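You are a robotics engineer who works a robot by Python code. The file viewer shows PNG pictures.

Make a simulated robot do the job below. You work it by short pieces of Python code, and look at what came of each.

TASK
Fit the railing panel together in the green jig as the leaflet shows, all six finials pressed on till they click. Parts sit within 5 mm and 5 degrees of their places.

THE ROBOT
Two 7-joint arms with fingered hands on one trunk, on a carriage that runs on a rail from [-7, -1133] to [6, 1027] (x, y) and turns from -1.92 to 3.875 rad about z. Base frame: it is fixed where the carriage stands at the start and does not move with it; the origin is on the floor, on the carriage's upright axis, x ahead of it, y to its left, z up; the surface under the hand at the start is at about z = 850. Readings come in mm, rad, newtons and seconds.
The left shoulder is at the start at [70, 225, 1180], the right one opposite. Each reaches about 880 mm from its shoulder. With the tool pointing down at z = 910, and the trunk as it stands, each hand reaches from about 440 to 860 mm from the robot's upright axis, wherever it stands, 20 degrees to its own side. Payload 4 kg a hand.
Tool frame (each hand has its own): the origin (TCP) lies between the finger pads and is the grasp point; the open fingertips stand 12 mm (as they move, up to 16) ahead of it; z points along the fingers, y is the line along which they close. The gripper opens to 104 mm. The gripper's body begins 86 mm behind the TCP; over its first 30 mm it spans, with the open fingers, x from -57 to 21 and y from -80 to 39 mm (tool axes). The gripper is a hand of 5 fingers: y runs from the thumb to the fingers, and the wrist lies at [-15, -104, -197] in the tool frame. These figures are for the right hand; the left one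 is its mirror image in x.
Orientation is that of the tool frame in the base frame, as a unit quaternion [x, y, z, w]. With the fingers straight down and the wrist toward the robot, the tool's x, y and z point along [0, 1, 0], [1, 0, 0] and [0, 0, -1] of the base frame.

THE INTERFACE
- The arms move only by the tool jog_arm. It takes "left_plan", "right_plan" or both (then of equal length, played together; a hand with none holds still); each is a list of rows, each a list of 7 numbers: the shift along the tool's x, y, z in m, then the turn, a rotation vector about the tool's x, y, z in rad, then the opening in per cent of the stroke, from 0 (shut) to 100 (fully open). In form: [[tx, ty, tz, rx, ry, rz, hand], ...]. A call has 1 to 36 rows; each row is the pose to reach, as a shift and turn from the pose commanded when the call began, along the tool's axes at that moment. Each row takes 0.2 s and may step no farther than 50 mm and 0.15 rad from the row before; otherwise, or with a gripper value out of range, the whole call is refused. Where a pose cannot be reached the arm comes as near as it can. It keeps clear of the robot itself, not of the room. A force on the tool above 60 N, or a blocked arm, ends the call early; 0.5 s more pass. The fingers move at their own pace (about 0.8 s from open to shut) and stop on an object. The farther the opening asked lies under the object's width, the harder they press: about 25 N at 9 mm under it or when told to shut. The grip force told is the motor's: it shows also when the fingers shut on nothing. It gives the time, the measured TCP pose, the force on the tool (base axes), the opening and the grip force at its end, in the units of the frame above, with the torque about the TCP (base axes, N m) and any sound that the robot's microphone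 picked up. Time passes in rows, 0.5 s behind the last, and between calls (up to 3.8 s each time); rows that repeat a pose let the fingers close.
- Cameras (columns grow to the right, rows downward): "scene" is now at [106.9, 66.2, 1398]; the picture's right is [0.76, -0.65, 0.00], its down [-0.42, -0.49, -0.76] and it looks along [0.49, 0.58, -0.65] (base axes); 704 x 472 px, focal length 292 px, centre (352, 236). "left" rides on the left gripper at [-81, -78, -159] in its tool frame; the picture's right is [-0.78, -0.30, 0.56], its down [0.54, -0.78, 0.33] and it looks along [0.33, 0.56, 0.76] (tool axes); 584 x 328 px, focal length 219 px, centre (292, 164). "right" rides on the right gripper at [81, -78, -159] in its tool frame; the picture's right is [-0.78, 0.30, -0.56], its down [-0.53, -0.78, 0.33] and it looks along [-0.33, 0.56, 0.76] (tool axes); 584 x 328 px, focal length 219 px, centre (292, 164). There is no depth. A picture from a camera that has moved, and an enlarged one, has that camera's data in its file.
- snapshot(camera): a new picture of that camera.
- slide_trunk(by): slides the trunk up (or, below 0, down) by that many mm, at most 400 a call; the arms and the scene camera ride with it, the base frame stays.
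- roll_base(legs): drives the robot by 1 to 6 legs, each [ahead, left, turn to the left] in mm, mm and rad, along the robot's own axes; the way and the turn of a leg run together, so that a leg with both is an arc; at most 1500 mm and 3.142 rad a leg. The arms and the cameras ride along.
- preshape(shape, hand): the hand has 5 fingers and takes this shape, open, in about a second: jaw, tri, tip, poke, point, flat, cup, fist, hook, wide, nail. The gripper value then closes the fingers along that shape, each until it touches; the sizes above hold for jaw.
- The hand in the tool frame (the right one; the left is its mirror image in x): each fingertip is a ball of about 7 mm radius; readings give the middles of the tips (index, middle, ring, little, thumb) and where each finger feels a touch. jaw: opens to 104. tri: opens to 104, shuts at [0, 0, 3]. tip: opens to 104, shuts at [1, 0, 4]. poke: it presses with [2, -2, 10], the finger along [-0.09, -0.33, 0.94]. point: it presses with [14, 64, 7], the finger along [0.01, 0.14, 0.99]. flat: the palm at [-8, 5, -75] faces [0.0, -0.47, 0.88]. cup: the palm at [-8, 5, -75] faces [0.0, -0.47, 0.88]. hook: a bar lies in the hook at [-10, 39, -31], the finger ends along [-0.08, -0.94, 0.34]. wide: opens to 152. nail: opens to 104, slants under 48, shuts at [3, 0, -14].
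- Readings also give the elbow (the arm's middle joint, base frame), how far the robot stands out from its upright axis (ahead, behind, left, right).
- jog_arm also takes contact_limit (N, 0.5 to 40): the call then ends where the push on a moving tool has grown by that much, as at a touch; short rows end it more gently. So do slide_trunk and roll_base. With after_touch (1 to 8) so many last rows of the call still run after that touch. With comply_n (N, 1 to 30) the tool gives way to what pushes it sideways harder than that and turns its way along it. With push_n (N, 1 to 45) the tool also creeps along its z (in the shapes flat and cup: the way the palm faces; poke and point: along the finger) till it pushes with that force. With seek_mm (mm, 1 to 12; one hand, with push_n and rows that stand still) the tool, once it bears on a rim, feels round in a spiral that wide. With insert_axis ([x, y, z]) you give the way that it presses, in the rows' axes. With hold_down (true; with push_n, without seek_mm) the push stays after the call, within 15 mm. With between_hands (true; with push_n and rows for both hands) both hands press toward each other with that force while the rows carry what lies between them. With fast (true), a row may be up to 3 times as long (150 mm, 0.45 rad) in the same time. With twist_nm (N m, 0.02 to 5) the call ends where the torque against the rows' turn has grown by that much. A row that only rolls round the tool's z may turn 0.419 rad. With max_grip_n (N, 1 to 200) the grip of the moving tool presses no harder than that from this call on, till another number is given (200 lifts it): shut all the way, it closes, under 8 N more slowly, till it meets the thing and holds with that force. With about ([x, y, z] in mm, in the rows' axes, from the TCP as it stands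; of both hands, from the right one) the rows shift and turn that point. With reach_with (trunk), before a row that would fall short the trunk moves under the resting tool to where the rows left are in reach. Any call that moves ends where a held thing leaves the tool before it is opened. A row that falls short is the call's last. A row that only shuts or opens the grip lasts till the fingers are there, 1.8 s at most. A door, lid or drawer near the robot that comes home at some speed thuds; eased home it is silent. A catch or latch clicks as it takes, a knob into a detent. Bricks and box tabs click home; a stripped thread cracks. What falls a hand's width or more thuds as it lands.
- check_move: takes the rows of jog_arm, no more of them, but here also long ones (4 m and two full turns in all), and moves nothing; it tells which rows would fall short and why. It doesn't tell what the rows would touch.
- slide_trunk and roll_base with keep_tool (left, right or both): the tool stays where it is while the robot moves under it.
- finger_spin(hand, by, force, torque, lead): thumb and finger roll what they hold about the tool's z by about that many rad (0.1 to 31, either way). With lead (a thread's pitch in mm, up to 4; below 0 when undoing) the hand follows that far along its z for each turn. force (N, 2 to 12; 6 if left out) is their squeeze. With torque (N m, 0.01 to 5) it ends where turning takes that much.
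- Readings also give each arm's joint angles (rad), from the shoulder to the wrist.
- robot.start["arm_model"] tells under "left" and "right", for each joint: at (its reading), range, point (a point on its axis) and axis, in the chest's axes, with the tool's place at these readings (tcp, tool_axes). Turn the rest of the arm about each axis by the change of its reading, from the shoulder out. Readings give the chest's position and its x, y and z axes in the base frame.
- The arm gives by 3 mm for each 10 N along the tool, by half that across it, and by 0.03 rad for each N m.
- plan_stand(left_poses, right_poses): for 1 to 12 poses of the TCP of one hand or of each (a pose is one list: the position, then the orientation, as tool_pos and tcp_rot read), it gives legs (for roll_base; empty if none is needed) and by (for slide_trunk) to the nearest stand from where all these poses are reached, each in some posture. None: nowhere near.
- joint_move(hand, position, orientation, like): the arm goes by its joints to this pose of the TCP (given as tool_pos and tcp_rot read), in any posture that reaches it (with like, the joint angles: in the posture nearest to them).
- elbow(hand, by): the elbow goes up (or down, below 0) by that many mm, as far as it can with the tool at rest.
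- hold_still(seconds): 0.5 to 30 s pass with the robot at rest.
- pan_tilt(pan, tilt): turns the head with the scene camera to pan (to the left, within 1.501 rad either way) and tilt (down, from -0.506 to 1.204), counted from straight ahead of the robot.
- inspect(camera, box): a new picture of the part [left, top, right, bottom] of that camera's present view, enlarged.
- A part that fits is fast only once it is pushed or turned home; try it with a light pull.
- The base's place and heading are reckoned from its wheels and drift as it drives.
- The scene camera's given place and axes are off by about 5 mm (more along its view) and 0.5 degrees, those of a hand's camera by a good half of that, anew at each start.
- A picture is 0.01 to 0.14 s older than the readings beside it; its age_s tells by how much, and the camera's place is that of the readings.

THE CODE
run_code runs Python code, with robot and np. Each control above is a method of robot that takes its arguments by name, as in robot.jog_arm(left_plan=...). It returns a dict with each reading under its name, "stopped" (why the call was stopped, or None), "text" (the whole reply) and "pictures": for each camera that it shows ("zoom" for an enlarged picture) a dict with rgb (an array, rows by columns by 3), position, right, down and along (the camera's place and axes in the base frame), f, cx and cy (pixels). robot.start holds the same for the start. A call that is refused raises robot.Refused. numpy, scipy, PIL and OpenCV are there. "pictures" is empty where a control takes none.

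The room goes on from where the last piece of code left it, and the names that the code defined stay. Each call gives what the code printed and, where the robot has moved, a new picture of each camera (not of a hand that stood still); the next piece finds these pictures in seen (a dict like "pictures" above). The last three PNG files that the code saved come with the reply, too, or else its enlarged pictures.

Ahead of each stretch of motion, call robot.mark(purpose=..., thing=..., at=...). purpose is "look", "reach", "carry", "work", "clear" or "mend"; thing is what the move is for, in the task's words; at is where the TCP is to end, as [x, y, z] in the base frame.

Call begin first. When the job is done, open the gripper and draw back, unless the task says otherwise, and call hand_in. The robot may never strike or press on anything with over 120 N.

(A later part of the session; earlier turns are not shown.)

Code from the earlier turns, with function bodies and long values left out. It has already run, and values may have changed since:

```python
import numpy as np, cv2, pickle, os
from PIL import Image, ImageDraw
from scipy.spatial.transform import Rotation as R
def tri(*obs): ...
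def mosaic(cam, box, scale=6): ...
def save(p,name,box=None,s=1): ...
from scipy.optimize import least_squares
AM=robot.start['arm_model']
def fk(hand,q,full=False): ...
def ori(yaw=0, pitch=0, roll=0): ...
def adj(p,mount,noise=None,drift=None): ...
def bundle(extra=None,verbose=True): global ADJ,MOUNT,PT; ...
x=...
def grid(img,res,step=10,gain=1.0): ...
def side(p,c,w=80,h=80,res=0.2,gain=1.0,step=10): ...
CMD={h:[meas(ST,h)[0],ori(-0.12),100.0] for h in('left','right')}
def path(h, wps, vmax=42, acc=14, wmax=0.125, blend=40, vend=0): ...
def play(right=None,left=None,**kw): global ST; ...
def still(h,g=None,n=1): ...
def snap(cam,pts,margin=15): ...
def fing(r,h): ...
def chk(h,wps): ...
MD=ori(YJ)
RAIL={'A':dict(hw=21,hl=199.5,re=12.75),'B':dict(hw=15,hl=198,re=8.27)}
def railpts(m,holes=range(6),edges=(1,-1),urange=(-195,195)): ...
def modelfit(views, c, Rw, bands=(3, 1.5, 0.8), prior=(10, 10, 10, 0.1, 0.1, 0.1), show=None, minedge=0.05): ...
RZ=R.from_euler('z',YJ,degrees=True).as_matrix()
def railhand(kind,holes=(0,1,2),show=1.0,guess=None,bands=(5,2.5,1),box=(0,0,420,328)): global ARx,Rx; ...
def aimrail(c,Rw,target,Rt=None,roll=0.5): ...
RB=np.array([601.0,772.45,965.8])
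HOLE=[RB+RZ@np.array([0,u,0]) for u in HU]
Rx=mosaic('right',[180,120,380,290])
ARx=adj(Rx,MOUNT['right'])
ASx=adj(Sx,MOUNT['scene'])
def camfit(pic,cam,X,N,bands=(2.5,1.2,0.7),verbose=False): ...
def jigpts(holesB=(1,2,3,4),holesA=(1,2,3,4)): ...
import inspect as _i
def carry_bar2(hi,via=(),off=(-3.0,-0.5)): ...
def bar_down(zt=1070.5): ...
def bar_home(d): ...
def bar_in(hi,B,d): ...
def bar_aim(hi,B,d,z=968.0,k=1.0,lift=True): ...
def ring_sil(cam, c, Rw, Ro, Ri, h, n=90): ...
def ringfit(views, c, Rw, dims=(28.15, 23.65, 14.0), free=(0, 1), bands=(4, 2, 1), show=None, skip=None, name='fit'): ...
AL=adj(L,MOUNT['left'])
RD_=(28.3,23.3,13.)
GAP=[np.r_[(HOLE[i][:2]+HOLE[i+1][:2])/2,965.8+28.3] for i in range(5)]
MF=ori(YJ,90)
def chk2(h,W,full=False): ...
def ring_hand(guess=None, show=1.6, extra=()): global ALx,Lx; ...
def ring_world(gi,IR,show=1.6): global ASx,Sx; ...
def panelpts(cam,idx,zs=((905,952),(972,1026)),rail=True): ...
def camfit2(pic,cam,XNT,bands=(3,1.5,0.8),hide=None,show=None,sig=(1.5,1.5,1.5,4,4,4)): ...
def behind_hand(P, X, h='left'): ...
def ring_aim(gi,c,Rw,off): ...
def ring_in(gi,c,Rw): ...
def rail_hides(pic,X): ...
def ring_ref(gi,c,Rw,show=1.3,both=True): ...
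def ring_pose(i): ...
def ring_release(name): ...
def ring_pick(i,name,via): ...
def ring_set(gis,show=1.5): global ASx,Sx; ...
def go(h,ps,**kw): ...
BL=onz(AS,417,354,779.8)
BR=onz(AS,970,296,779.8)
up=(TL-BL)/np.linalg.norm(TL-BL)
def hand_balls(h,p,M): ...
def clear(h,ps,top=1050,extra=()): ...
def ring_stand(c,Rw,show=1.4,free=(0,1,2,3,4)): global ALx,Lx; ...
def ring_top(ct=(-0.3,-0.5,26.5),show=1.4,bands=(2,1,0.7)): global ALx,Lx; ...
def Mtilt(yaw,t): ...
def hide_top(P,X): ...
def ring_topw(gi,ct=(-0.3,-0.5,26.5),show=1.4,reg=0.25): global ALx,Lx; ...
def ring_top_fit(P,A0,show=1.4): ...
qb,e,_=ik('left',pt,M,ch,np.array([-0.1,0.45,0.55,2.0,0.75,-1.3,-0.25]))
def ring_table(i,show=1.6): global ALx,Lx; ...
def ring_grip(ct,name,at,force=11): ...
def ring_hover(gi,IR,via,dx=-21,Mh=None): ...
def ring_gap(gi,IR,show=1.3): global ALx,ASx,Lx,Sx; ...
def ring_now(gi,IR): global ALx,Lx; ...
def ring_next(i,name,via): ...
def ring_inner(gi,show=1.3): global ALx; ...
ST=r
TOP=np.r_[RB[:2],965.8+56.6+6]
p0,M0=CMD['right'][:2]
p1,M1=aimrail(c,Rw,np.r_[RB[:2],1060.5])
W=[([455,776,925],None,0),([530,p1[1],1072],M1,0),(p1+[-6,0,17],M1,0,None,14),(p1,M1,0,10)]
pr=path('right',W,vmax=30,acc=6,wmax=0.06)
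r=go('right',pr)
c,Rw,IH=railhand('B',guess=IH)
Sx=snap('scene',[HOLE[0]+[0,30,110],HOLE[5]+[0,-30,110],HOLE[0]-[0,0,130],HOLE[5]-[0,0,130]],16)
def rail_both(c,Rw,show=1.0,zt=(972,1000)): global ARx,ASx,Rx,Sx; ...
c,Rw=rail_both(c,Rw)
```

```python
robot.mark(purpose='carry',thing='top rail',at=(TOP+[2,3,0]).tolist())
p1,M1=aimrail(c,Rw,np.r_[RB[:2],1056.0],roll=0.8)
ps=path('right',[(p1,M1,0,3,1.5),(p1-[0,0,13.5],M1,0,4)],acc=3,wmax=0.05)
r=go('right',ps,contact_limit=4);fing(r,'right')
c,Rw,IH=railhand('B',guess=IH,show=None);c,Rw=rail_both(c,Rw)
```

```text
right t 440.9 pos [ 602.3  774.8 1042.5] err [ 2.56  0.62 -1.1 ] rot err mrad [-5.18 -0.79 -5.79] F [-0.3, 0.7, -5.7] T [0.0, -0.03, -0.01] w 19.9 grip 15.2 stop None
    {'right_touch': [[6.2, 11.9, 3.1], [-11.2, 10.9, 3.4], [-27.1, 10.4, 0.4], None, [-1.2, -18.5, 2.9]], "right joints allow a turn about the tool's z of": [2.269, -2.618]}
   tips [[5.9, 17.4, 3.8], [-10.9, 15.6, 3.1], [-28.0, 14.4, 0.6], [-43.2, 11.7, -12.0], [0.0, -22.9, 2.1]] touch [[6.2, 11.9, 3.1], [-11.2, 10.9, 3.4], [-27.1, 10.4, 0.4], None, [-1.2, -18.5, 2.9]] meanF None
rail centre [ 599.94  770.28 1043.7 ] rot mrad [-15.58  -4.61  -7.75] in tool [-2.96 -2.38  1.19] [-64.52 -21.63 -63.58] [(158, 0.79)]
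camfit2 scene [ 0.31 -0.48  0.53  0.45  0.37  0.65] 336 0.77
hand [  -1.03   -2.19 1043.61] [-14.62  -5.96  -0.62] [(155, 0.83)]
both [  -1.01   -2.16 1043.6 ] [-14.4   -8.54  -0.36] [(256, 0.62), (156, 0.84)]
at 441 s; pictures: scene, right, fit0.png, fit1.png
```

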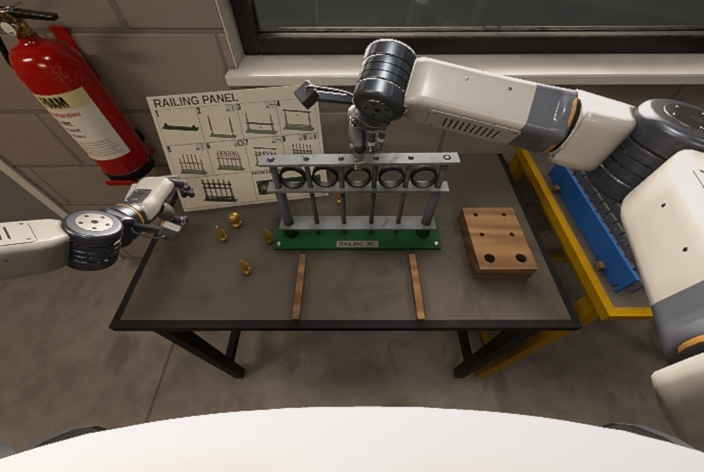

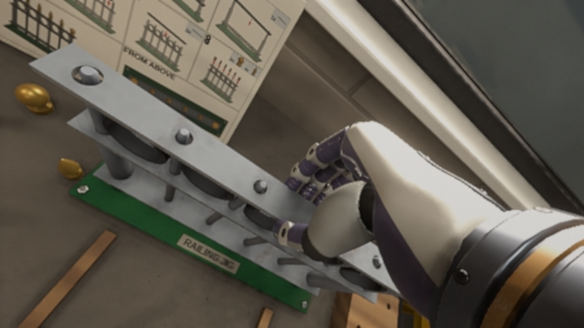

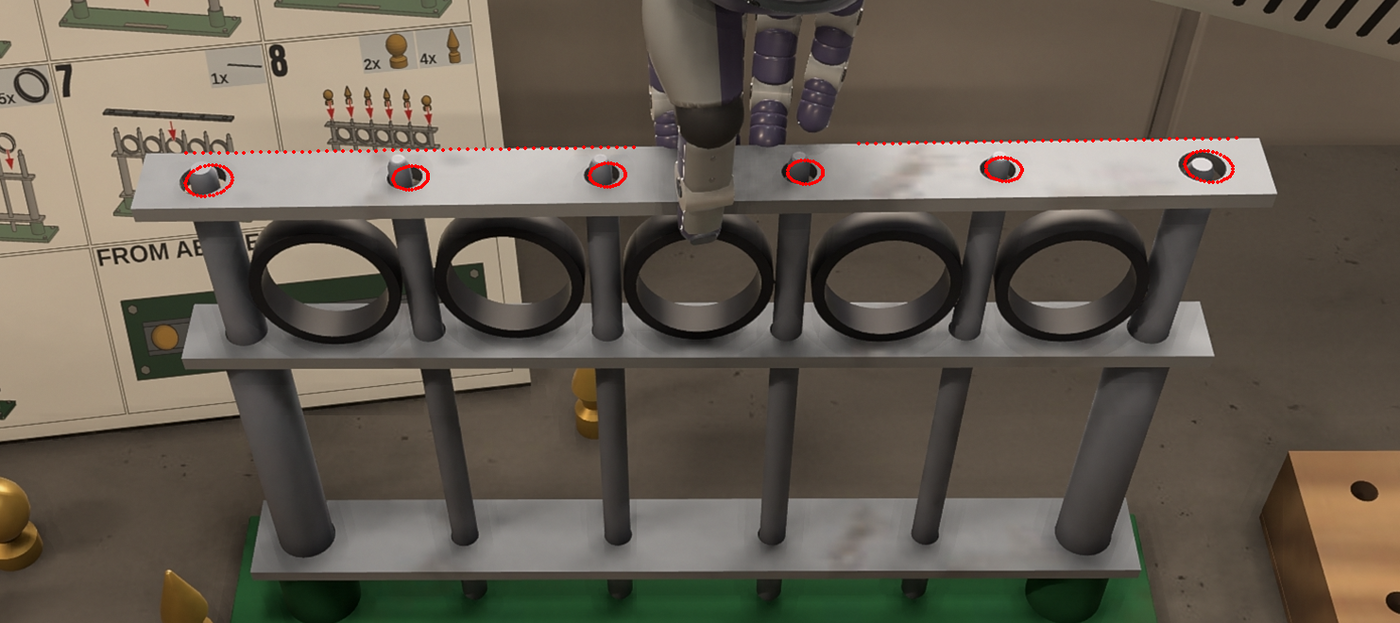

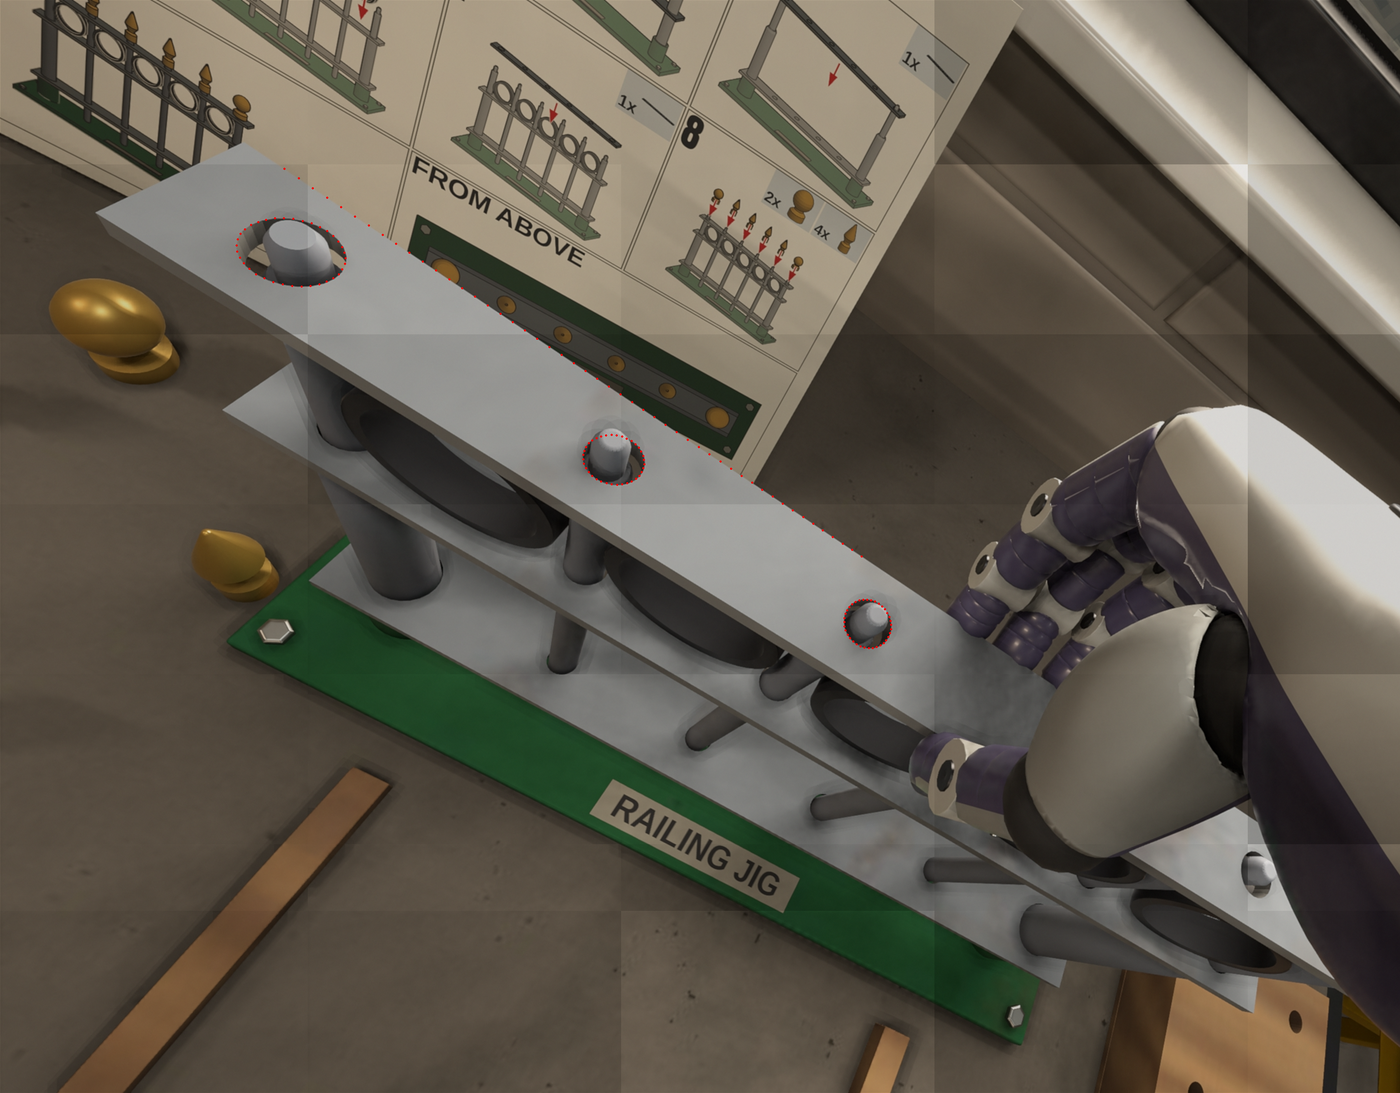

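```python
XS,NS=railpts(RAIL['B'],range(6),(1,),(-190,190));k=~((np.abs(XS[:,1]+15)<40)&(XS[:,0]>14))
cs,Rs,info=modelfit([(ASx,XS[k],NS[k])],c+[0,1.3,0],Rw,bands=(1.5,0.8),prior=(1,5,1,.01,.01,.01));print(cs-np.r_[RB[:2],0],R.from_matrix(Rs@RZ.T).as_rotvec()*1e3,info)
cc=np.r_[RB[0]-0.6,cs[1],1043.2]
p1,M1=aimrail(cc,Rw,np.r_[RB[:2],1041.0],roll=0.8)
ps=path('right',[(p1,M1,0,2,1),(p1-[0,0,16],M1,0,2.2)],acc=2.5,wmax=0.03)
r=go('right',ps,contact_limit=5);fing(r,'right')
c,Rw,IH=railhand('B',guess=IH,show=None);c,Rw=rail_both(c,Rw)
```

```text
[  -0.86   -0.04 1043.65] [-12.81  -1.99   0.48] [(309, 0.94)]
right t 445.5 pos [ 602.9  774.7 1029.7] err [2.56 0.49 4.27] rot err mrad [-1.51  2.77 -3.17] F [0.4, 0.1, -1.3] T [-0.01, -0.02, 0.01] w 20.0 grip 15.4 stop stopped in row 19 (right hand): the force on the tool changed by as much as was asked; the commanded pose now lies on the row's line, as far along as the tool got
    {'right_touch': [[5.2, 12.1, 3.5], [-11.5, 11.7, 4.1], [-27.3, 10.4, 1.2], None, [-1.4, -17.8, 3.2]], "right joints allow a turn about the tool's z of": [2.269, -2.618], 'stopped in row 19 (right hand)': "the force on the tool changed by as much as was asked; the commanded pose now lies on the row's line, as far along as the tool got"}
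   tips [[5.4, 16.9, 3.8], [-11.7, 16.3, 3.8], [-27.0, 14.8, 0.8], [-43.2, 11.7, -12.0], [-1.1, -22.5, 3.0]] touch [[5.2, 12.1, 3.5], [-11.5, 11.7, 4.1], [-27.3, 10.4, 1.2], None, [-1.4, -17.8, 3.2]] meanF None
rail centre [ 601.57  771.75 1030.04] rot mrad [  1.03 -10.    -7.09] in tool [-3.42 -2.48  1.  ] [-67.13 -34.85 -62.67] [(142, 0.68)]
camfit2 scene [ 4.82 -3.64  5.71  3.24 10.72  4.56] 341 0.84
hand [   0.49   -0.68 1030.19] [ -0.06 -10.31  -0.95] [(142, 0.69)]
both [   1.02   -0.61 1029.12] [ 3.79 -5.49  0.91] [(276, 0.87), (141, 0.64)]
at 446 s; pictures: scene, right, fit0.png, fit1.png
```

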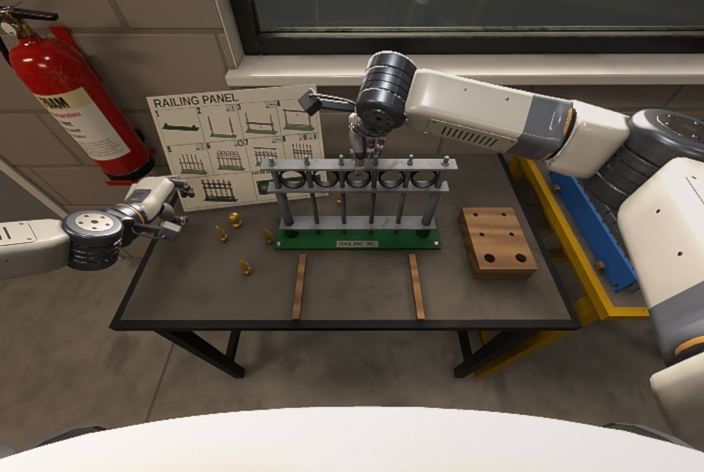

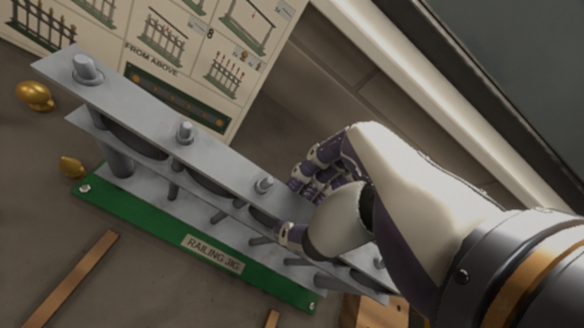

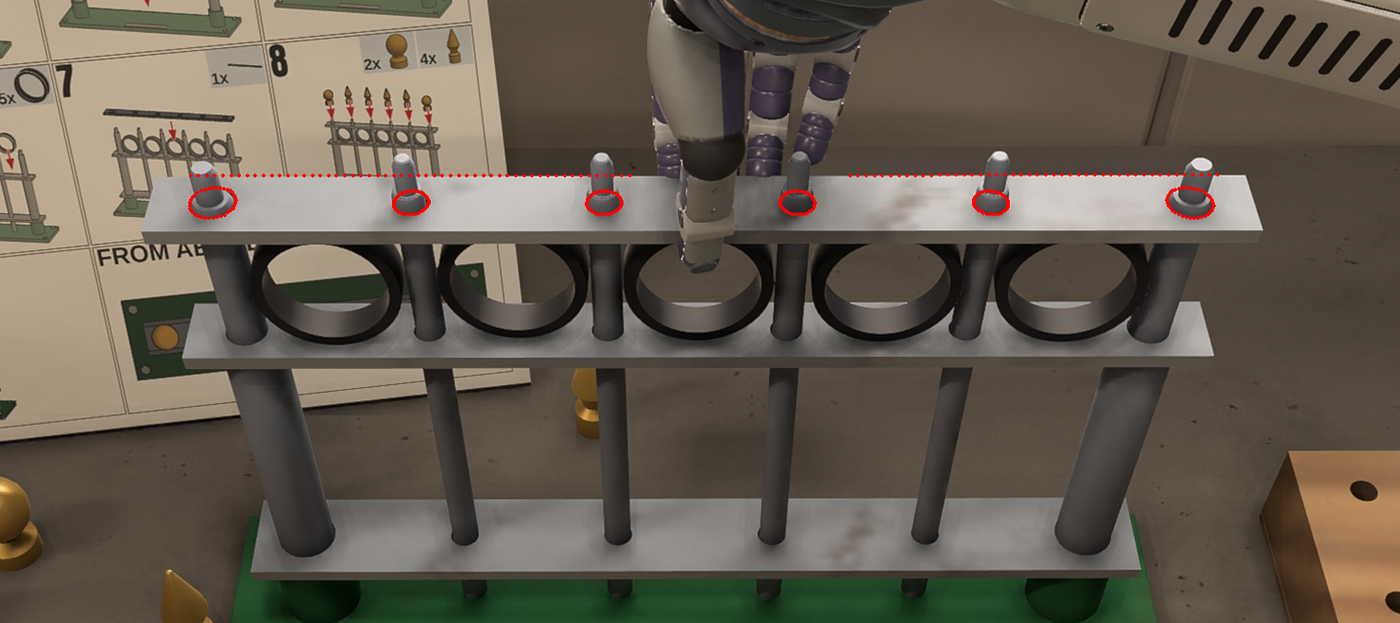

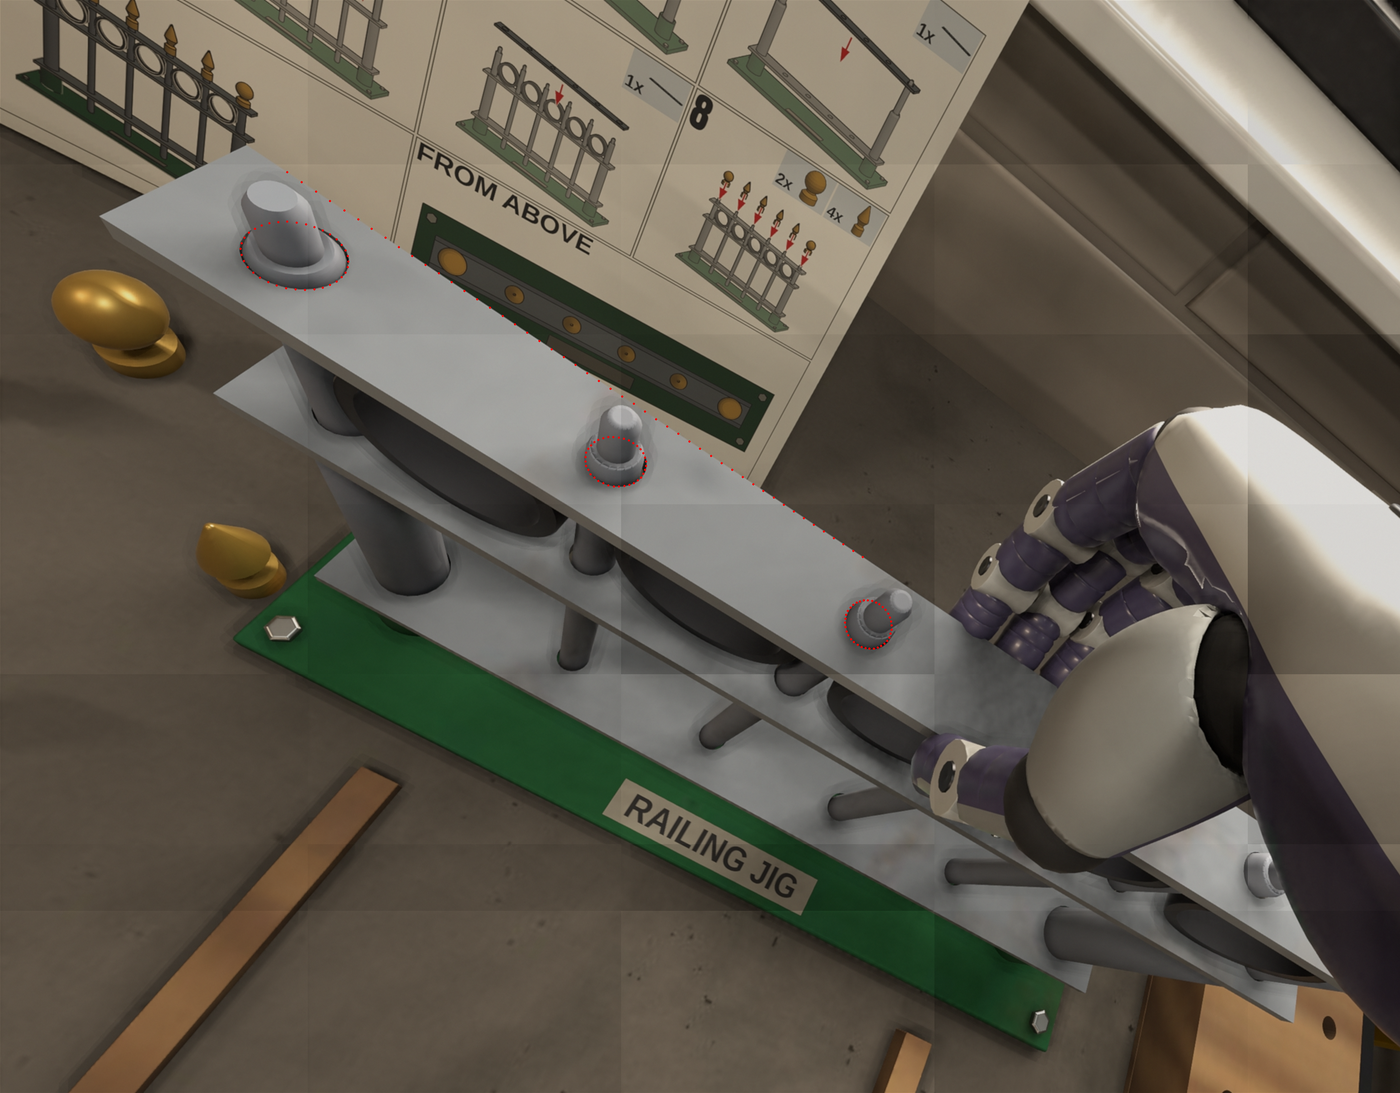

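```python
print([fk(h,np.array(ST[h+'_joint angles']),True)[2].round() for h in ('right',)],ST['chest position'])
def seg_d(a,b,pts): 
    d=b-a;t=np.clip((pts-a)@d/(d@d),0,1);return np.linalg.norm(a+t[:,None]*d-pts,axis=1)
PP=[];PR=[]
for i in range(6):
    for z in np.arange(800,1050,8.): PP.append([*HOLE[i][:2],z]);PR.append(8 if z>965 else 12)
for z in (833,963,1026):
    for y in np.arange(574,972,10.):
        for dx in(-12,12): PP.append([601+dx,y,z]);PR.append(4)
PP=np.array(PP);PR=np.array(PR)
LP=np.array([BL+e*0+np.array(BR-BL)/np.linalg.norm(BR-BL)*s+up*t for s in np.arange(0,423,12.) for t in np.arange(0,301,12.)])
def hand_balls2(h,p,M):
    sx=1 if h=='left' else -1
    L_=[('wrist',[15*sx,-104,-197],50),('cam',[-81*sx,-78,-165],27),('cam2',[-40*sx,-95,-175],15),('cuff',[15*sx,-65,-150],38),('palm',[15*sx,-20,-100],46),('idxPIP',[-9*sx,48,-42],11),('midPIP',[9*sx,50,-42],11),('litPIP',[45*sx,25,-55],13),('ringPIP',[28*sx,32,-50],13),('thumb',[0,-42,-30],16),('tt',[0,-24,3],10),('ft',[0,26,0],14)]
    return [(n,p+M@np.array(c,float),r_) for n,c,r_ in L_]
def clr(h,p,M,J=None,pp=None):
    pp_,pr_=(PP,PR) if pp is None else pp
    out=[]
    for n,c,r_ in hand_balls2(h,p,M):
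        out+=[((np.linalg.norm(pp_-c,axis=1)-pr_).min()-r_,n+'-panel'),(np.linalg.norm(LP-c,axis=1).min()-r_,n+'-leaf')]
    if J is not None: out+=[((seg_d(J[3],J[5],pp_)-pr_).min()-40,'forearm'),((np.linalg.norm(pp_-J[3],axis=1)-pr_).min()-65,'elbow')]
    return sorted(out)
g4=np.r_[PT['f4'][:2],803.]
for h in ('right','left'):
    for yaw in range(-130,131,10):
        o=clr(h,g4,ori(yaw))
        if o[0][0]>8: print(h,yaw,[(round(a),b) for a,b in o[:3]])
```

```text
[array([[  70., -155.,    0.],
       [  70., -225.,    0.],
       [ 163., -266.,  -11.],
       [ 387., -344.,  -36.],
       [ 436., -252.,  -29.],
       [ 500.,  -45.,  -10.],
       [ 532.,  -40.,  -55.]])] [4.3, 787.2, 1238.2]
right -130 [(12, 'thumb-leaf'), (18, 'tt-leaf'), (22, 'cam-leaf')]
right -100 [(9, 'cam-leaf'), (23, 'tt-leaf'), (27, 'thumb-leaf')]
right -90 [(17, 'cam-leaf'), (26, 'tt-leaf'), (33, 'thumb-leaf')]
right -80 [(25, 'wrist-panel'), (28, 'cam-leaf'), (30, 'tt-leaf')]
right -70 [(9, 'wrist-panel'), (30, 'cuff-panel'), (33, 'tt-leaf')]
right 100 [(10, 'cam-panel'), (17, 'litPIP-leaf'), (27, 'ft-leaf')]
right 110 [(20, 'litPIP-leaf'), (27, 'cam-panel'), (31, 'ft-leaf')]
right 120 [(27, 'litPIP-leaf'), (34, 'ft-leaf'), (39, 'palm-leaf')]
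right 130 [(32, 'litPIP-leaf'), (36, 'palm-leaf'), (38, 'ft-leaf')]
left -130 [(12, 'thumb-leaf'), (13, 'wrist-leaf'), (18, 'tt-leaf')]
left -120 [(16, 'thumb-leaf'), (19, 'tt-leaf'), (23, 'wrist-leaf')]
left -110 [(21, 'tt-leaf'), (21, 'thumb-leaf'), (27, 'cam-panel')]
left -100 [(10, 'cam-panel'), (23, 'tt-leaf'), (27, 'thumb-leaf')]
left 70 [(9, 'wrist-panel'), (17, 'ft-leaf'), (23, 'idxPIP-leaf')]
left 80 [(20, 'ft-leaf'), (25, 'wrist-panel'), (29, 'idxPIP-leaf')]
left 90 [(23, 'ft-leaf'), (36, 'idxPIP-leaf'), (42, 'wrist-panel')]
left 100 [(27, 'ft-leaf'), (43, 'idxPIP-leaf'), (47, 'litPIP-panel')]
left 110 [(31, 'ft-leaf'), (45, 'litPIP-panel'), (50, 'idxPIP-leaf')]
left 120 [(34, 'ft-leaf'), (44, 'litPIP-panel'), (53, 'ringPIP-panel')]
left 130 [(36, 'cam-leaf'), (38, 'ft-leaf'), (44, 'litPIP-panel')]
at 446 s; pictures: none, as the robot has not moved
```

```python
import itertools,time
def Rz(a): return R.from_rotvec([0,0,a]).as_matrix()
def elbow_at(sh,w,sw,a=340.,b=321.):
    d=w-sh;L_=np.linalg.norm(d);u=d/L_;x=(a*a-b*b+L_*L_)/(2*L_);rr=np.sqrt(max(a*a-x*x,0))
    upv=np.array([0,0,1.])-u*u[2];upv/=np.linalg.norm(upv);lf=np.cross(upv,u)
    return sh+u*x+rr*(np.cos(sw)*upv+np.sin(sw)*lf),L_
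def ik_e(h,P,RR,E,q0):
    m=AM[h];lo,hi=np.array(m['range']).T;q0=np.clip(q0,lo+0.03,hi-0.03)
    def f(q):
        p,r,J=fk(h,q,True);return np.r_[(p-P)/100,R.from_matrix(RR.T@r).as_rotvec()*2,(J[3]-E)/400]
    s=least_squares(f,q0,bounds=(lo+0.02,hi-0.02),max_nfev=40);e=f(s.x);return s.x,np.linalg.norm(e[:6])*100,np.linalg.norm(e[6:])*400,min((s.x-lo).min(),(hi-s.x).min())
cand=[]
for h,yaws in (('right',(-85,112,125)),('left',(85,100,115,-110))):
    sg=1 if h=='left' else -1
    for yaw in yaws:
        M=ori(yaw);w=g4+M@np.array([15*sg,-104,-197.])
        for hd in (0,.3,.5,.7,.9):
            for yb in (787,690,590,490,890,990):
                for dz in (0,60,120):
                    ch=np.array([4,yb,1238.+dz]);Q=Rz(-sg*hd);sh=ch+Q@np.array([70,225*sg,0.])
                    for sw in (0,30,50):
                        E,L_=elbow_at(sh,w,np.radians(sw)*sg)
                        if L_>635: continue
                        fa=min((seg_d(E,w,PP)-PR).min()-40,(np.linalg.norm(PP-E,axis=1)-PR).min()-65)
                        if fa>22: cand.append((abs(yb-787)/400+hd+dz/600,h,yaw,hd,yb,dz,sw,round(L_),round(fa),E))
cand.sort(key=lambda c:c[0]);print(len(cand));t0=time.time();seen_=set();n=0
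for cst,h,yaw,hd,yb,dz,sw,L_,fa,E in cand:
    key=(h,yaw,sw)
    if sum(1 for s in seen_ if s[:3]==key)>=2: continue
    seen_.add(key+(hd,yb,dz));sg=1 if h=='left' else -1;ch=np.array([4,yb,1238.+dz]);Q=Rz(-sg*hd);best=None
    for q0 in ([1.9,1.0,-2.0,1.0,0.5,-0.9,0.],[1.9,1.0,-2.0,1.0,-1.,-0.9,1.5],[1.9,1.0,-2.0,1.0,1.5,-0.9,-1.5],[0.5,1.8,-0.5,1.0,1.5,-0.9,0]):
        q,e_,ee,mg=ik_e(h,Q.T@(g4-ch),Q.T@ori(yaw),Q.T@(E-ch),np.array(q0))
        if best is None or e_+ee/5-mg<best[0]: best=(e_+ee/5-mg,q,e_,ee,mg)
    print(h,'yaw',yaw,'hd',hd,'yb',yb,'dz',dz,'sw',sw,'L',L_,'fa',fa,'q',best[1],'err',round(best[2],1),round(best[3]),'margin',round(best[4],2))
    if time.time()-t0>100: break
```

```text
119
right yaw 112 hd 0.7 yb 787 dz 0 sw 0 L 622 fa 37 q [ 1.47  0.77 -2.55  0.77  0.05  1.02  1.12] err 4.3 59 margin 0.02
right yaw 112 hd 0.7 yb 787 dz 0 sw 30 L 622 fa 32 q [ 1.49  0.79 -2.55  0.81  0.05  0.99  1.11] err 0.4 7 margin 0.02
left yaw -110 hd 0.7 yb 787 dz 0 sw 0 L 615 fa 43 q [ 1.48  0.9  -2.55  0.82  0.02  1.04  1.06] err 4.9 64 margin 0.02
left yaw -110 hd 0.7 yb 787 dz 0 sw 30 L 615 fa 29 q [ 1.5   0.93 -2.55  0.87  0.01  1.01  1.06] err 0.5 8 margin 0.02
right yaw 112 hd 0.9 yb 787 dz 0 sw 0 L 599 fa 52 q [ 1.52  1.09 -2.55  0.93 -0.01  0.97  1.08] err 6.5 78 margin 0.02
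right yaw 112 hd 0.9 yb 787 dz 0 sw 30 L 599 fa 47 q [ 1.54  1.12 -2.55  0.99 -0.03  0.93  1.08] err 1.0 15 margin 0.02
right yaw 112 hd 0.9 yb 787 dz 0 sw 50 L 599 fa 30 q [ 1.35  1.2  -2.15  0.99 -0.32  0.94  1.22] err 0.0 1 margin 0.41
right yaw 125 hd 0.9 yb 787 dz 0 sw 0 L 618 fa 51 q [ 1.46  1.01 -2.55  0.8  -0.01  1.15  0.93] err 4.8 60 margin 0.02
right yaw 125 hd 0.9 yb 787 dz 0 sw 30 L 618 fa 51 q [ 1.49  1.04 -2.55  0.85 -0.03  1.11  0.93] err 0.3 6 margin 0.02
right yaw 125 hd 0.9 yb 787 dz 0 sw 50 L 618 fa 32 q [ 1.3   1.12 -2.11  0.85 -0.36  1.13  1.07] err 0.0 1 margin 0.46
left yaw 100 hd 0.9 yb 787 dz 0 sw 0 L 575 fa 27 q [ 1.58  0.9  -2.55  1.1   1.82 -1.36  2.76] err 7.8 100 margin 0.02
left yaw 100 hd 0.9 yb 787 dz 0 sw 30 L 575 fa 32 q [ 1.6   0.94 -2.55  1.14  1.79 -1.34  2.77] err 1.6 26 margin 0.02
left yaw 115 hd 0.9 yb 787 dz 0 sw 0 L 598 fa 38 q [ 1.53  0.87 -2.55  0.95  2.02 -1.42  2.83] err 6.1 81 margin 0.02
left yaw 115 hd 0.9 yb 787 dz 0 sw 30 L 598 fa 41 q [ 1.55  0.9  -2.55  1.    2.   -1.4   2.84] err 0.9 16 margin 0.02
left yaw 115 hd 0.9 yb 787 dz 0 sw 50 L 598 fa 27 q [ 1.43  0.98 -2.24  1.01  1.79 -1.5   2.88] err 0.0 1 margin 0.12
left yaw -110 hd 0.9 yb 787 dz 0 sw 0 L 597 fa 54 q [ 1.51  1.22 -2.55  0.94 -0.02  1.01  1.02] err 7.0 78 margin 0.02
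left yaw -110 hd 0.9 yb 787 dz 0 sw 30 L 597 fa 40 q [ 1.55  1.25 -2.55  1.   -0.06  0.97  1.03] err 1.1 15 margin 0.02
left yaw -110 hd 0.9 yb 787 dz 0 sw 50 L 597 fa 24 q [ 1.25  1.33 -2.04  1.01 -0.35  0.99  1.17] err 0.0 1 margin 0.52
left yaw 100 hd 0.7 yb 690 dz 0 sw 0 L 582 fa 23 q [ 1.57  0.8  -2.55  1.06  1.77 -1.33  2.66] err 7.1 95 margin 0.02
left yaw 100 hd 0.7 yb 690 dz 0 sw 30 L 582 fa 24 q [ 1.59  0.83 -2.55  1.1   1.75 -1.31  2.67] err 1.3 23 margin 0.02
left yaw 115 hd 0.7 yb 690 dz 0 sw 0 L 605 fa 31 q [ 1.52  0.76 -2.55  0.9   1.97 -1.4   2.72] err 5.4 76 margin 0.02
left yaw 115 hd 0.7 yb 690 dz 0 sw 30 L 605 fa 33 q [ 1.54  0.79 -2.55  0.94  1.95 -1.38  2.74] err 0.7 13 margin 0.02
left yaw -110 hd 0.7 yb 890 dz 0 sw 50 L 624 fa 24 q [ 1.38  0.81 -2.21  0.8  -0.26  0.96  1.31] err 0.0 1 margin 0.36
right yaw 112 hd 0.9 yb 787 dz 60 sw 50 L 626 fa 32 q [ 1.05  1.09 -1.9   0.78 -0.3   0.97  1.13] err 0.1 1 margin 0.66
left yaw 100 hd 0.9 yb 787 dz 60 sw 50 L 602 fa 23 q [ 1.25  0.93 -2.13  0.97  1.6  -1.38  2.75] err 0.0 1 margin 0.25
left yaw 115 hd 0.9 yb 787 dz 60 sw 50 L 624 fa 27 q [ 1.2   0.89 -2.08  0.8   1.76 -1.45  2.82] err 0.0 1 margin 0.18
right yaw 125 hd 0.9 yb 690 dz 0 sw 0 L 632 fa 43 q [ 1.43  0.81 -2.55  0.68  0.07  1.13  1.04] err 3.5 48 margin 0.02
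right yaw 125 hd 0.9 yb 690 dz 0 sw 30 L 632 fa 38 q [ 1.45  0.83 -2.55  0.72  0.06  1.1   1.03] err 0.1 2 margin 0.02
right yaw 125 hd 0.9 yb 690 dz 0 sw 50 L 632 fa 27 q [ 1.32  0.91 -2.14  0.72 -0.3   1.12  1.16] err 0.1 1 margin 0.42
left yaw 100 hd 0.9 yb 690 dz 60 sw 50 L 585 fa 26 q [ 1.16  1.15 -2.03  1.09  1.48 -1.32  2.7 ] err 0.0 1 margin 0.3
at 446 s; pictures: none, as the robot has not moved
```

```python
for yaw in (-110,):
    M=ori(yaw);w=g4+M@np.array([15,-104,-197.]);print(w)
    for hd in (0.6,0.75,0.9,1.05):
        for yb in (787,890,960,1020):
            ch=np.array([4,yb,1238.]);sh=ch+Rz(-hd)@np.array([70,225,0.]);row=[]
            for sw in (20,40,60,80,100,130):
                E,L_=elbow_at(sh,w,np.radians(sw));row.append(round(min((seg_d(E,w,PP)-PR).min()-40,(np.linalg.norm(PP-E,axis=1)-PR).min()-65,seg_d(E,w,LP).min()-40)))
            print(hd,yb,round(L_),row)
```

```text
[ 769.93  914.08 1000.  ]
0.6 787 628 [24, 15, 3, -9, -20, -40]
0.6 890 640 [16, 13, 9, 4, -5, -25]
0.6 960 657 [-3, -2, -2, -4, -7, -16]
0.6 1020 677 [-11, -11, -11, -11, -11, -11]
0.75 787 610 [38, 26, 12, -2, -16, -39]
0.75 890 617 [35, 31, 25, 17, 2, -20]
0.75 960 631 [28, 28, 27, 20, 10, -9]
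0.75 1020 649 [15, 18, 19, 15, 8, -5]
0.9 787 597 [45, 32, 16, -2, -18, -38]
0.9 890 599 [45, 40, 32, 21, 4, -18]
0.9 960 610 [43, 41, 38, 29, 16, -5]
0.9 1020 626 [36, 38, 38, 30, 21, 3]
1.05 787 591 [45, 34, 15, -6, -24, -46]
1.05 890 587 [45, 43, 33, 21, 1, -21]
1.05 960 594 [45, 45, 42, 31, 16, -6]
1.05 1020 607 [45, 45, 45, 36, 24, 5]
at 446 s; pictures: none, as the robot has not moved
```

```python
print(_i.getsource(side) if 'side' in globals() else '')
L=snap('left',[PT['f1'],PT['f1']-[0,0,60],PT['k2']+[0,0,20],PT['f2'],PT['f2']-[0,0,60]],22);save(L,'a.png')
S=snap('scene',[PT['f1'],PT['k1'],PT['f3']-[0,0,60],PT['f2'],PT['k2']],22);save(S,'b.png')
```

```text
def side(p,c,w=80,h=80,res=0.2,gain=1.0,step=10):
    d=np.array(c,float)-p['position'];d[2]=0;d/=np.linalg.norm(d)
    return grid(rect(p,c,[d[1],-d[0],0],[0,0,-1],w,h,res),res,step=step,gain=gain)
at 446 s; pictures: a.png, b.png
```

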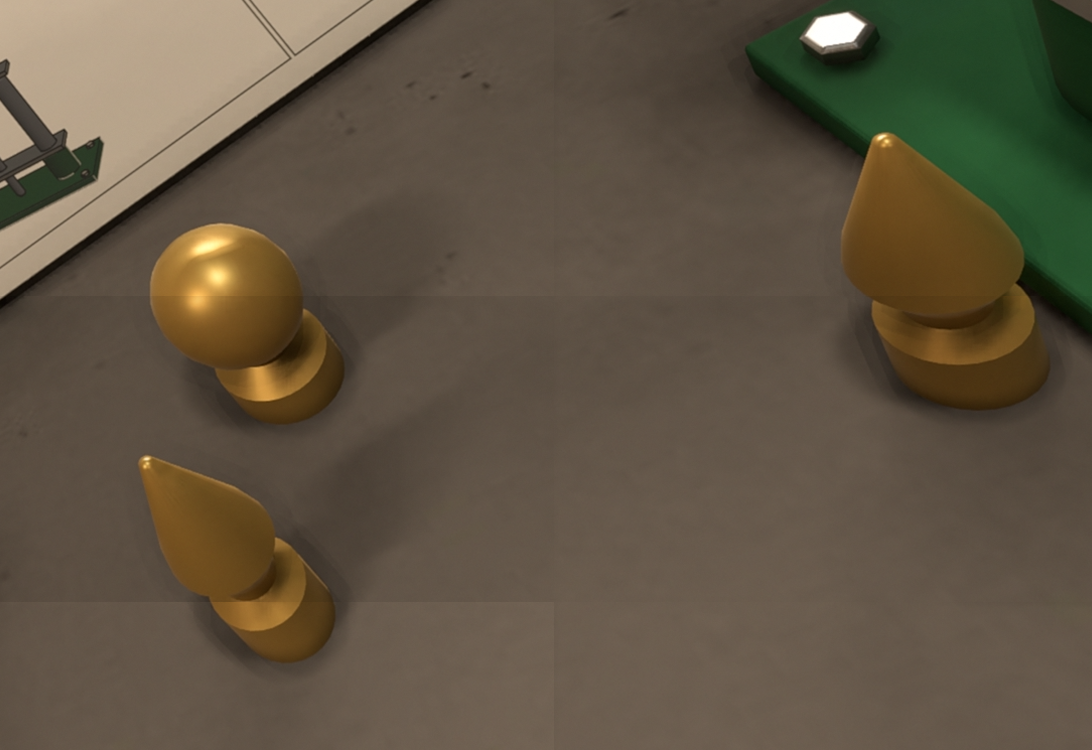

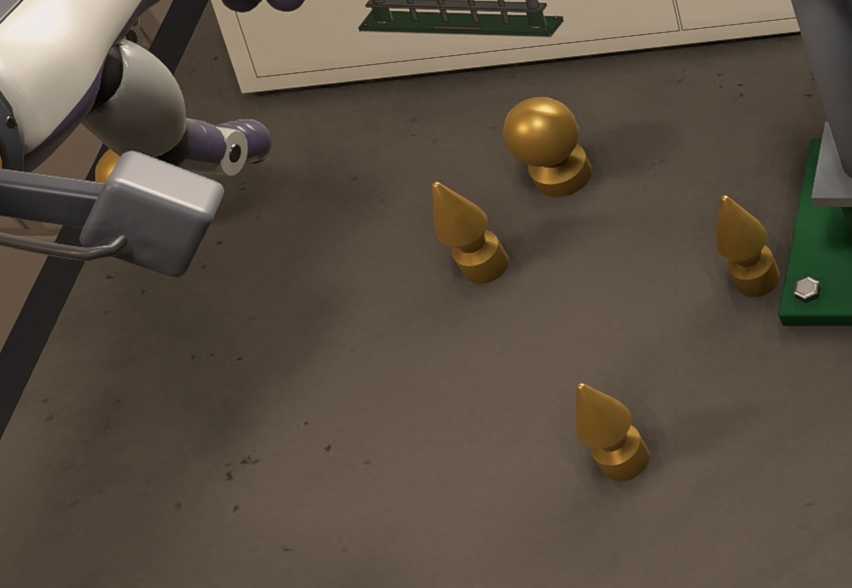

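```python
A1=adj(L,MOUNT['left']);A2=adj(S,MOUNT['scene'])
t1=tri([(A1,146,461),(A2,437,186)]) if False else None
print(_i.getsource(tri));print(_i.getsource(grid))
ims=[side(AL,np.r_[PT['f3'][:2],810],50,80,0.1,1.3,5),side(A1,np.r_[PT['f2'][:2],810],50,80,0.1,1.3,5),side(A1,np.r_[PT['k2'][:2],810],50,80,0.1,1.3,5),side(A2,np.r_[PT['k2'][:2],810],50,80,0.1,1.3,5)]
W_=sum(i.width for i in ims);o=Image.new('RGB',(W_,ims[0].height));x=0
for i in ims: o.paste(i,(x,0));x+=i.width
o.resize((1900,int(o.height*1900/W_))).save('a.png')
```

```text
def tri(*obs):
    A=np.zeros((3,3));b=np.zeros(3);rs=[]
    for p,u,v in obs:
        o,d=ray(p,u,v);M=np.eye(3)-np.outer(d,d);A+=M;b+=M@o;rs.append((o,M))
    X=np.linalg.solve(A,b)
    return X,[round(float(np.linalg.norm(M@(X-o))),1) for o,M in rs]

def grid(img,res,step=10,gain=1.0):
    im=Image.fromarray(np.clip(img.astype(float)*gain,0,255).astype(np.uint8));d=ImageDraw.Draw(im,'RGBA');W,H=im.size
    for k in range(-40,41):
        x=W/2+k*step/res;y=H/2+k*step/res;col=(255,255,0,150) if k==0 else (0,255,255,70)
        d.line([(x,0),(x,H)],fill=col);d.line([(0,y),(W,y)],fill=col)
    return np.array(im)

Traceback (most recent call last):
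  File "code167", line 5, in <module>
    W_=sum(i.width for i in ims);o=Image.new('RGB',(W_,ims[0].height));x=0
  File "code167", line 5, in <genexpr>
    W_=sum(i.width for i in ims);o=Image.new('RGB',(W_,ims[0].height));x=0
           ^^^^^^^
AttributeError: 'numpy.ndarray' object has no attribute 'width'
at 446 s; pictures: none, as the robot has not moved
```

```python
o=Image.fromarray(np.concatenate(ims,1));print(o.size);o.resize((1900,int(o.height*1900/o.width))).save('a.png')
```

```text
(2000, 800)
at 446 s; pictures: a.png
```

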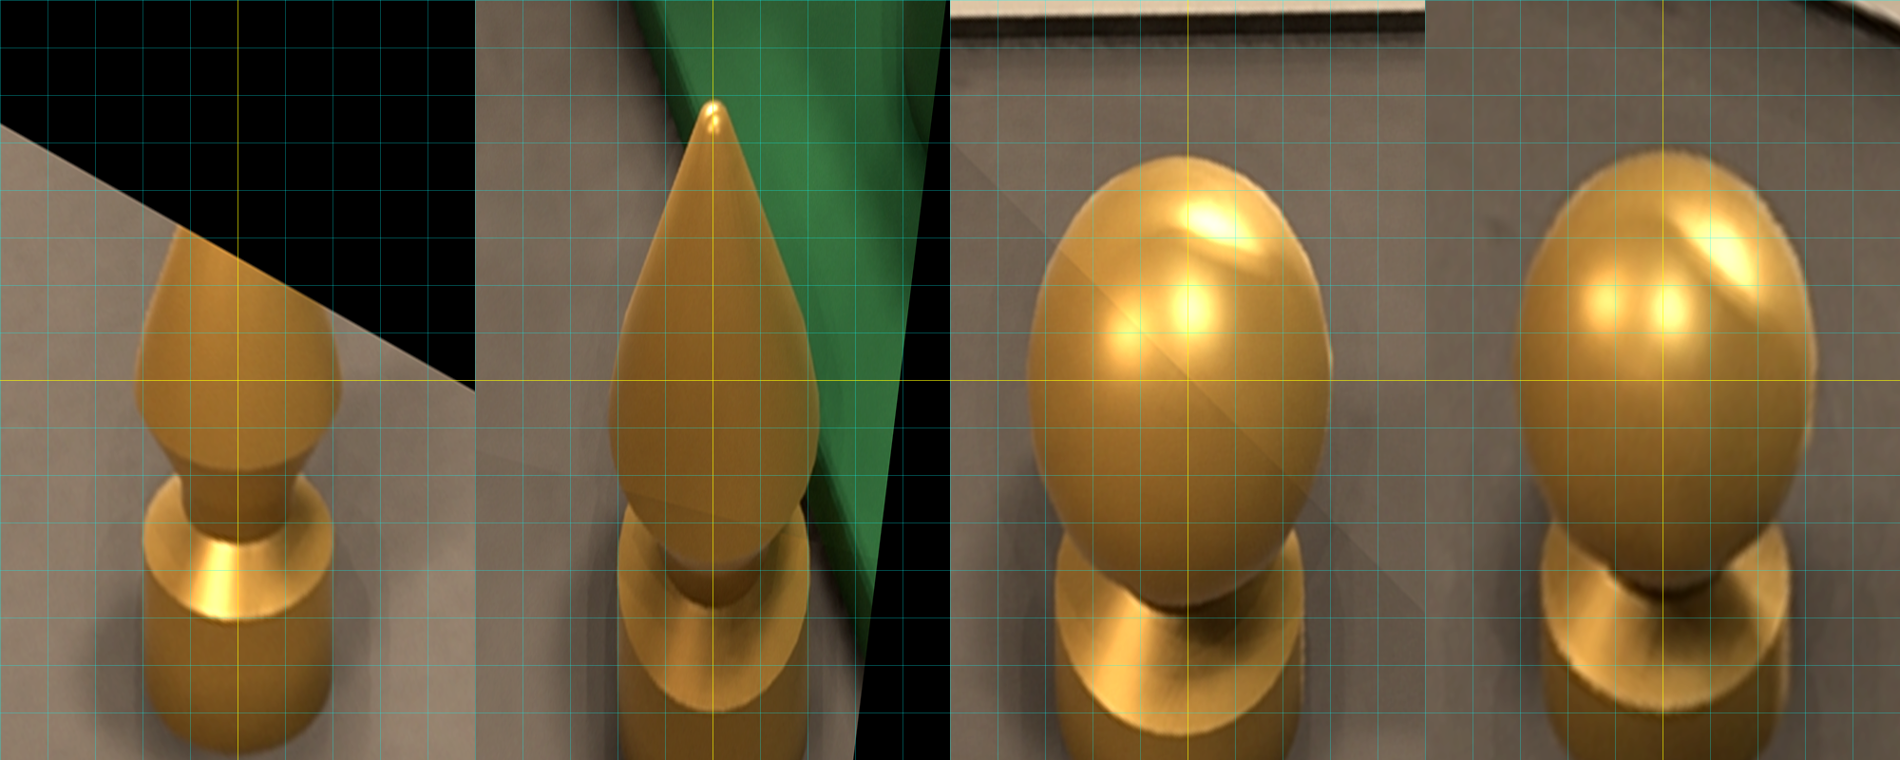

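```python
p0,M0=CMD['right'][:2]
robot.mark(purpose='clear',thing='top rail',at=[410,470,1060])
r=play(right=still('right',40,1),max_grip_n=15)
pr=path('right',[(p0+[0,0,48],M0,42,18,20),([520,640,1095],MD,45),([430,480,1060],MD,45)],vmax=40,acc=11)
r=go('right',pr)
Sx=snap('scene',[HOLE[0]+[0,30,110],HOLE[5]+[0,-30,110],HOLE[0]-[0,0,180],HOLE[5]-[0,0,180]],16);save(Sx,'a.png')
X,N=jigpts((),());ASx=camfit(Sx,'scene',X,N,verbose=True)
XS,NS=railpts(RAIL['B'],(),(1,-1),(-190,190))
cs,Rs,info=modelfit([(ASx,XS,NS)],TOP,RZ,bands=(2.5,1.2,0.7),prior=(.05,.05,5,.03,.001,.001));print(cs-TOP,R.from_matrix(Rs@RZ.T).as_rotvec()*1e3,info)
for gi in range(5):
    c,Rw,_,info=ringfit([ASx],GAP[gi],MF,RD_,free=(0,1,4),bands=(2.5,1.2,0.7),skip=lambda p,X:X[:,2]>1002);print(gi,c-GAP[gi],np.degrees(Rw[1,2]).round(2),info)
```

```text
right t 446.6 pos [ 601.6  775.4 1028.9] err [ 1.26  1.19 -0.8 ] rot err mrad [-1.51  2.77 -3.17] F [-0.8, -1.0, 1.0] T [0.0, 0.0, 0.0] w 40.2 grip 0.1 stop None
    {'right_mean force': [-0.09, 0.05, -0.59], "right joints allow a turn about the tool's z of": [2.269, -2.618]}
right t 450.0 pos [ 432.5  481.7 1061. ] err [2.5 1.7 1. ] rot err mrad [-1.41  1.42 -1.85] F [0.5, -0.3, 0.3] T [0.01, -0.02, 0.01] w 45.2 grip 0.0 stop None
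    {"right joints allow a turn about the tool's z of": [1.92, -4.014]}
camfit scene [-0.02  0.    0.62 -0.56  0.3  -0.21] 150 1.0
[ 0.   -0.    0.46] [  0.02 -11.08  -0.01] [(237, 1.0)]
0 [-1.63  0.15  0.  ] 0.45 [(89, 0.92)]
1 [ 1.98 -0.01  0.  ] -2.23 [(85, 0.92)]
2 [ 0.5  -0.26  0.  ] 0.19 [(83, 0.98)]
3 [-0.47 -1.37  0.  ] -0.4 [(86, 0.92)]
4 [-0.73 -0.74  0.  ] -3.38 [(89, 0.94)]
at 450 s; pictures: scene, right, a.png
```

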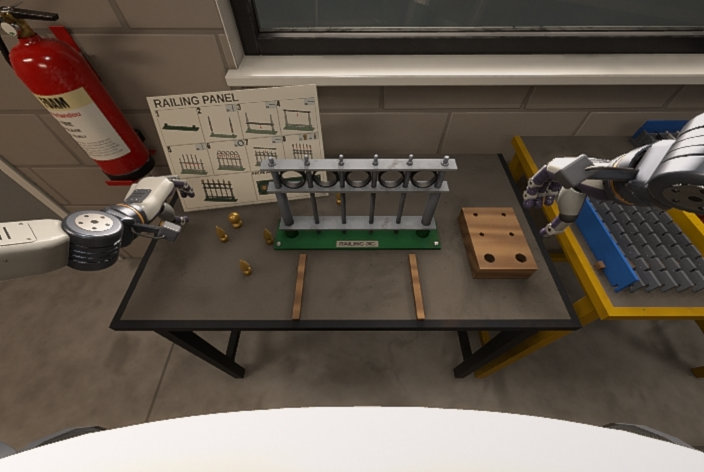

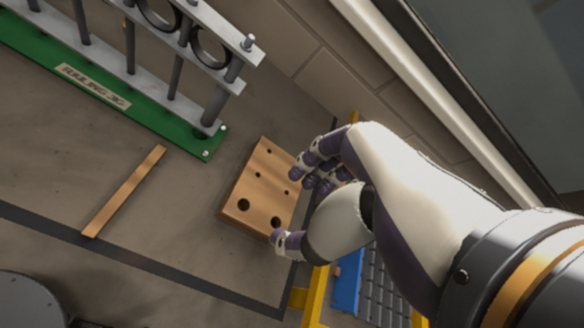

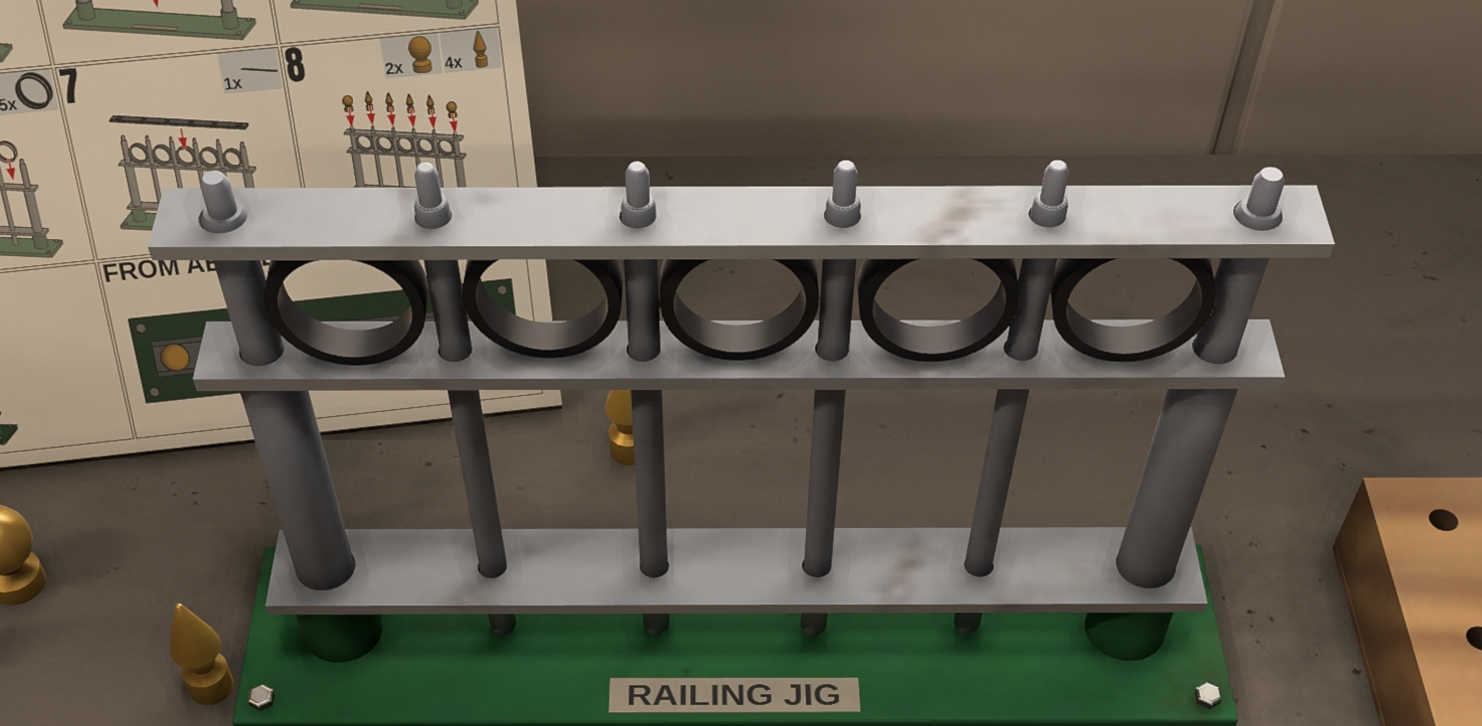

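```python
Rx=snap('right',[GAP[4]+[0,-45,45],GAP[3]+[0,35,35],GAP[4]+[0,-40,-60],GAP[3]+[0,35,-60]],10);A0=adj(Rx,MOUNT['right'])
ARx=camfit2(Rx,'right',panelpts(A0['position'],(3,4,5),zs=((850,930),)),sig=(1,1,1,1.5,1.5,1.5))
for gi in (3,4):
    c,Rw,_,info=ringfit([ARx],GAP[gi],ori(-2,90),RD_,free=(0,1,4),bands=(2.5,1.2,0.7),skip=lambda p,X:X[:,2]>1004,show=1.6);print(gi,c-GAP[gi],np.degrees(Rw[1,2]).round(2),info)
```

```text
camfit2 right [ 1.72  0.    3.34 -0.12  6.86 -1.2 ] 207 0.72
3 [-0.11 -0.62  0.  ] -0.41 [(67, 0.96)]
4 [-0.36 -0.03  0.  ] -3.14 [(94, 0.95)]
at 450 s; pictures: fit0.png
```

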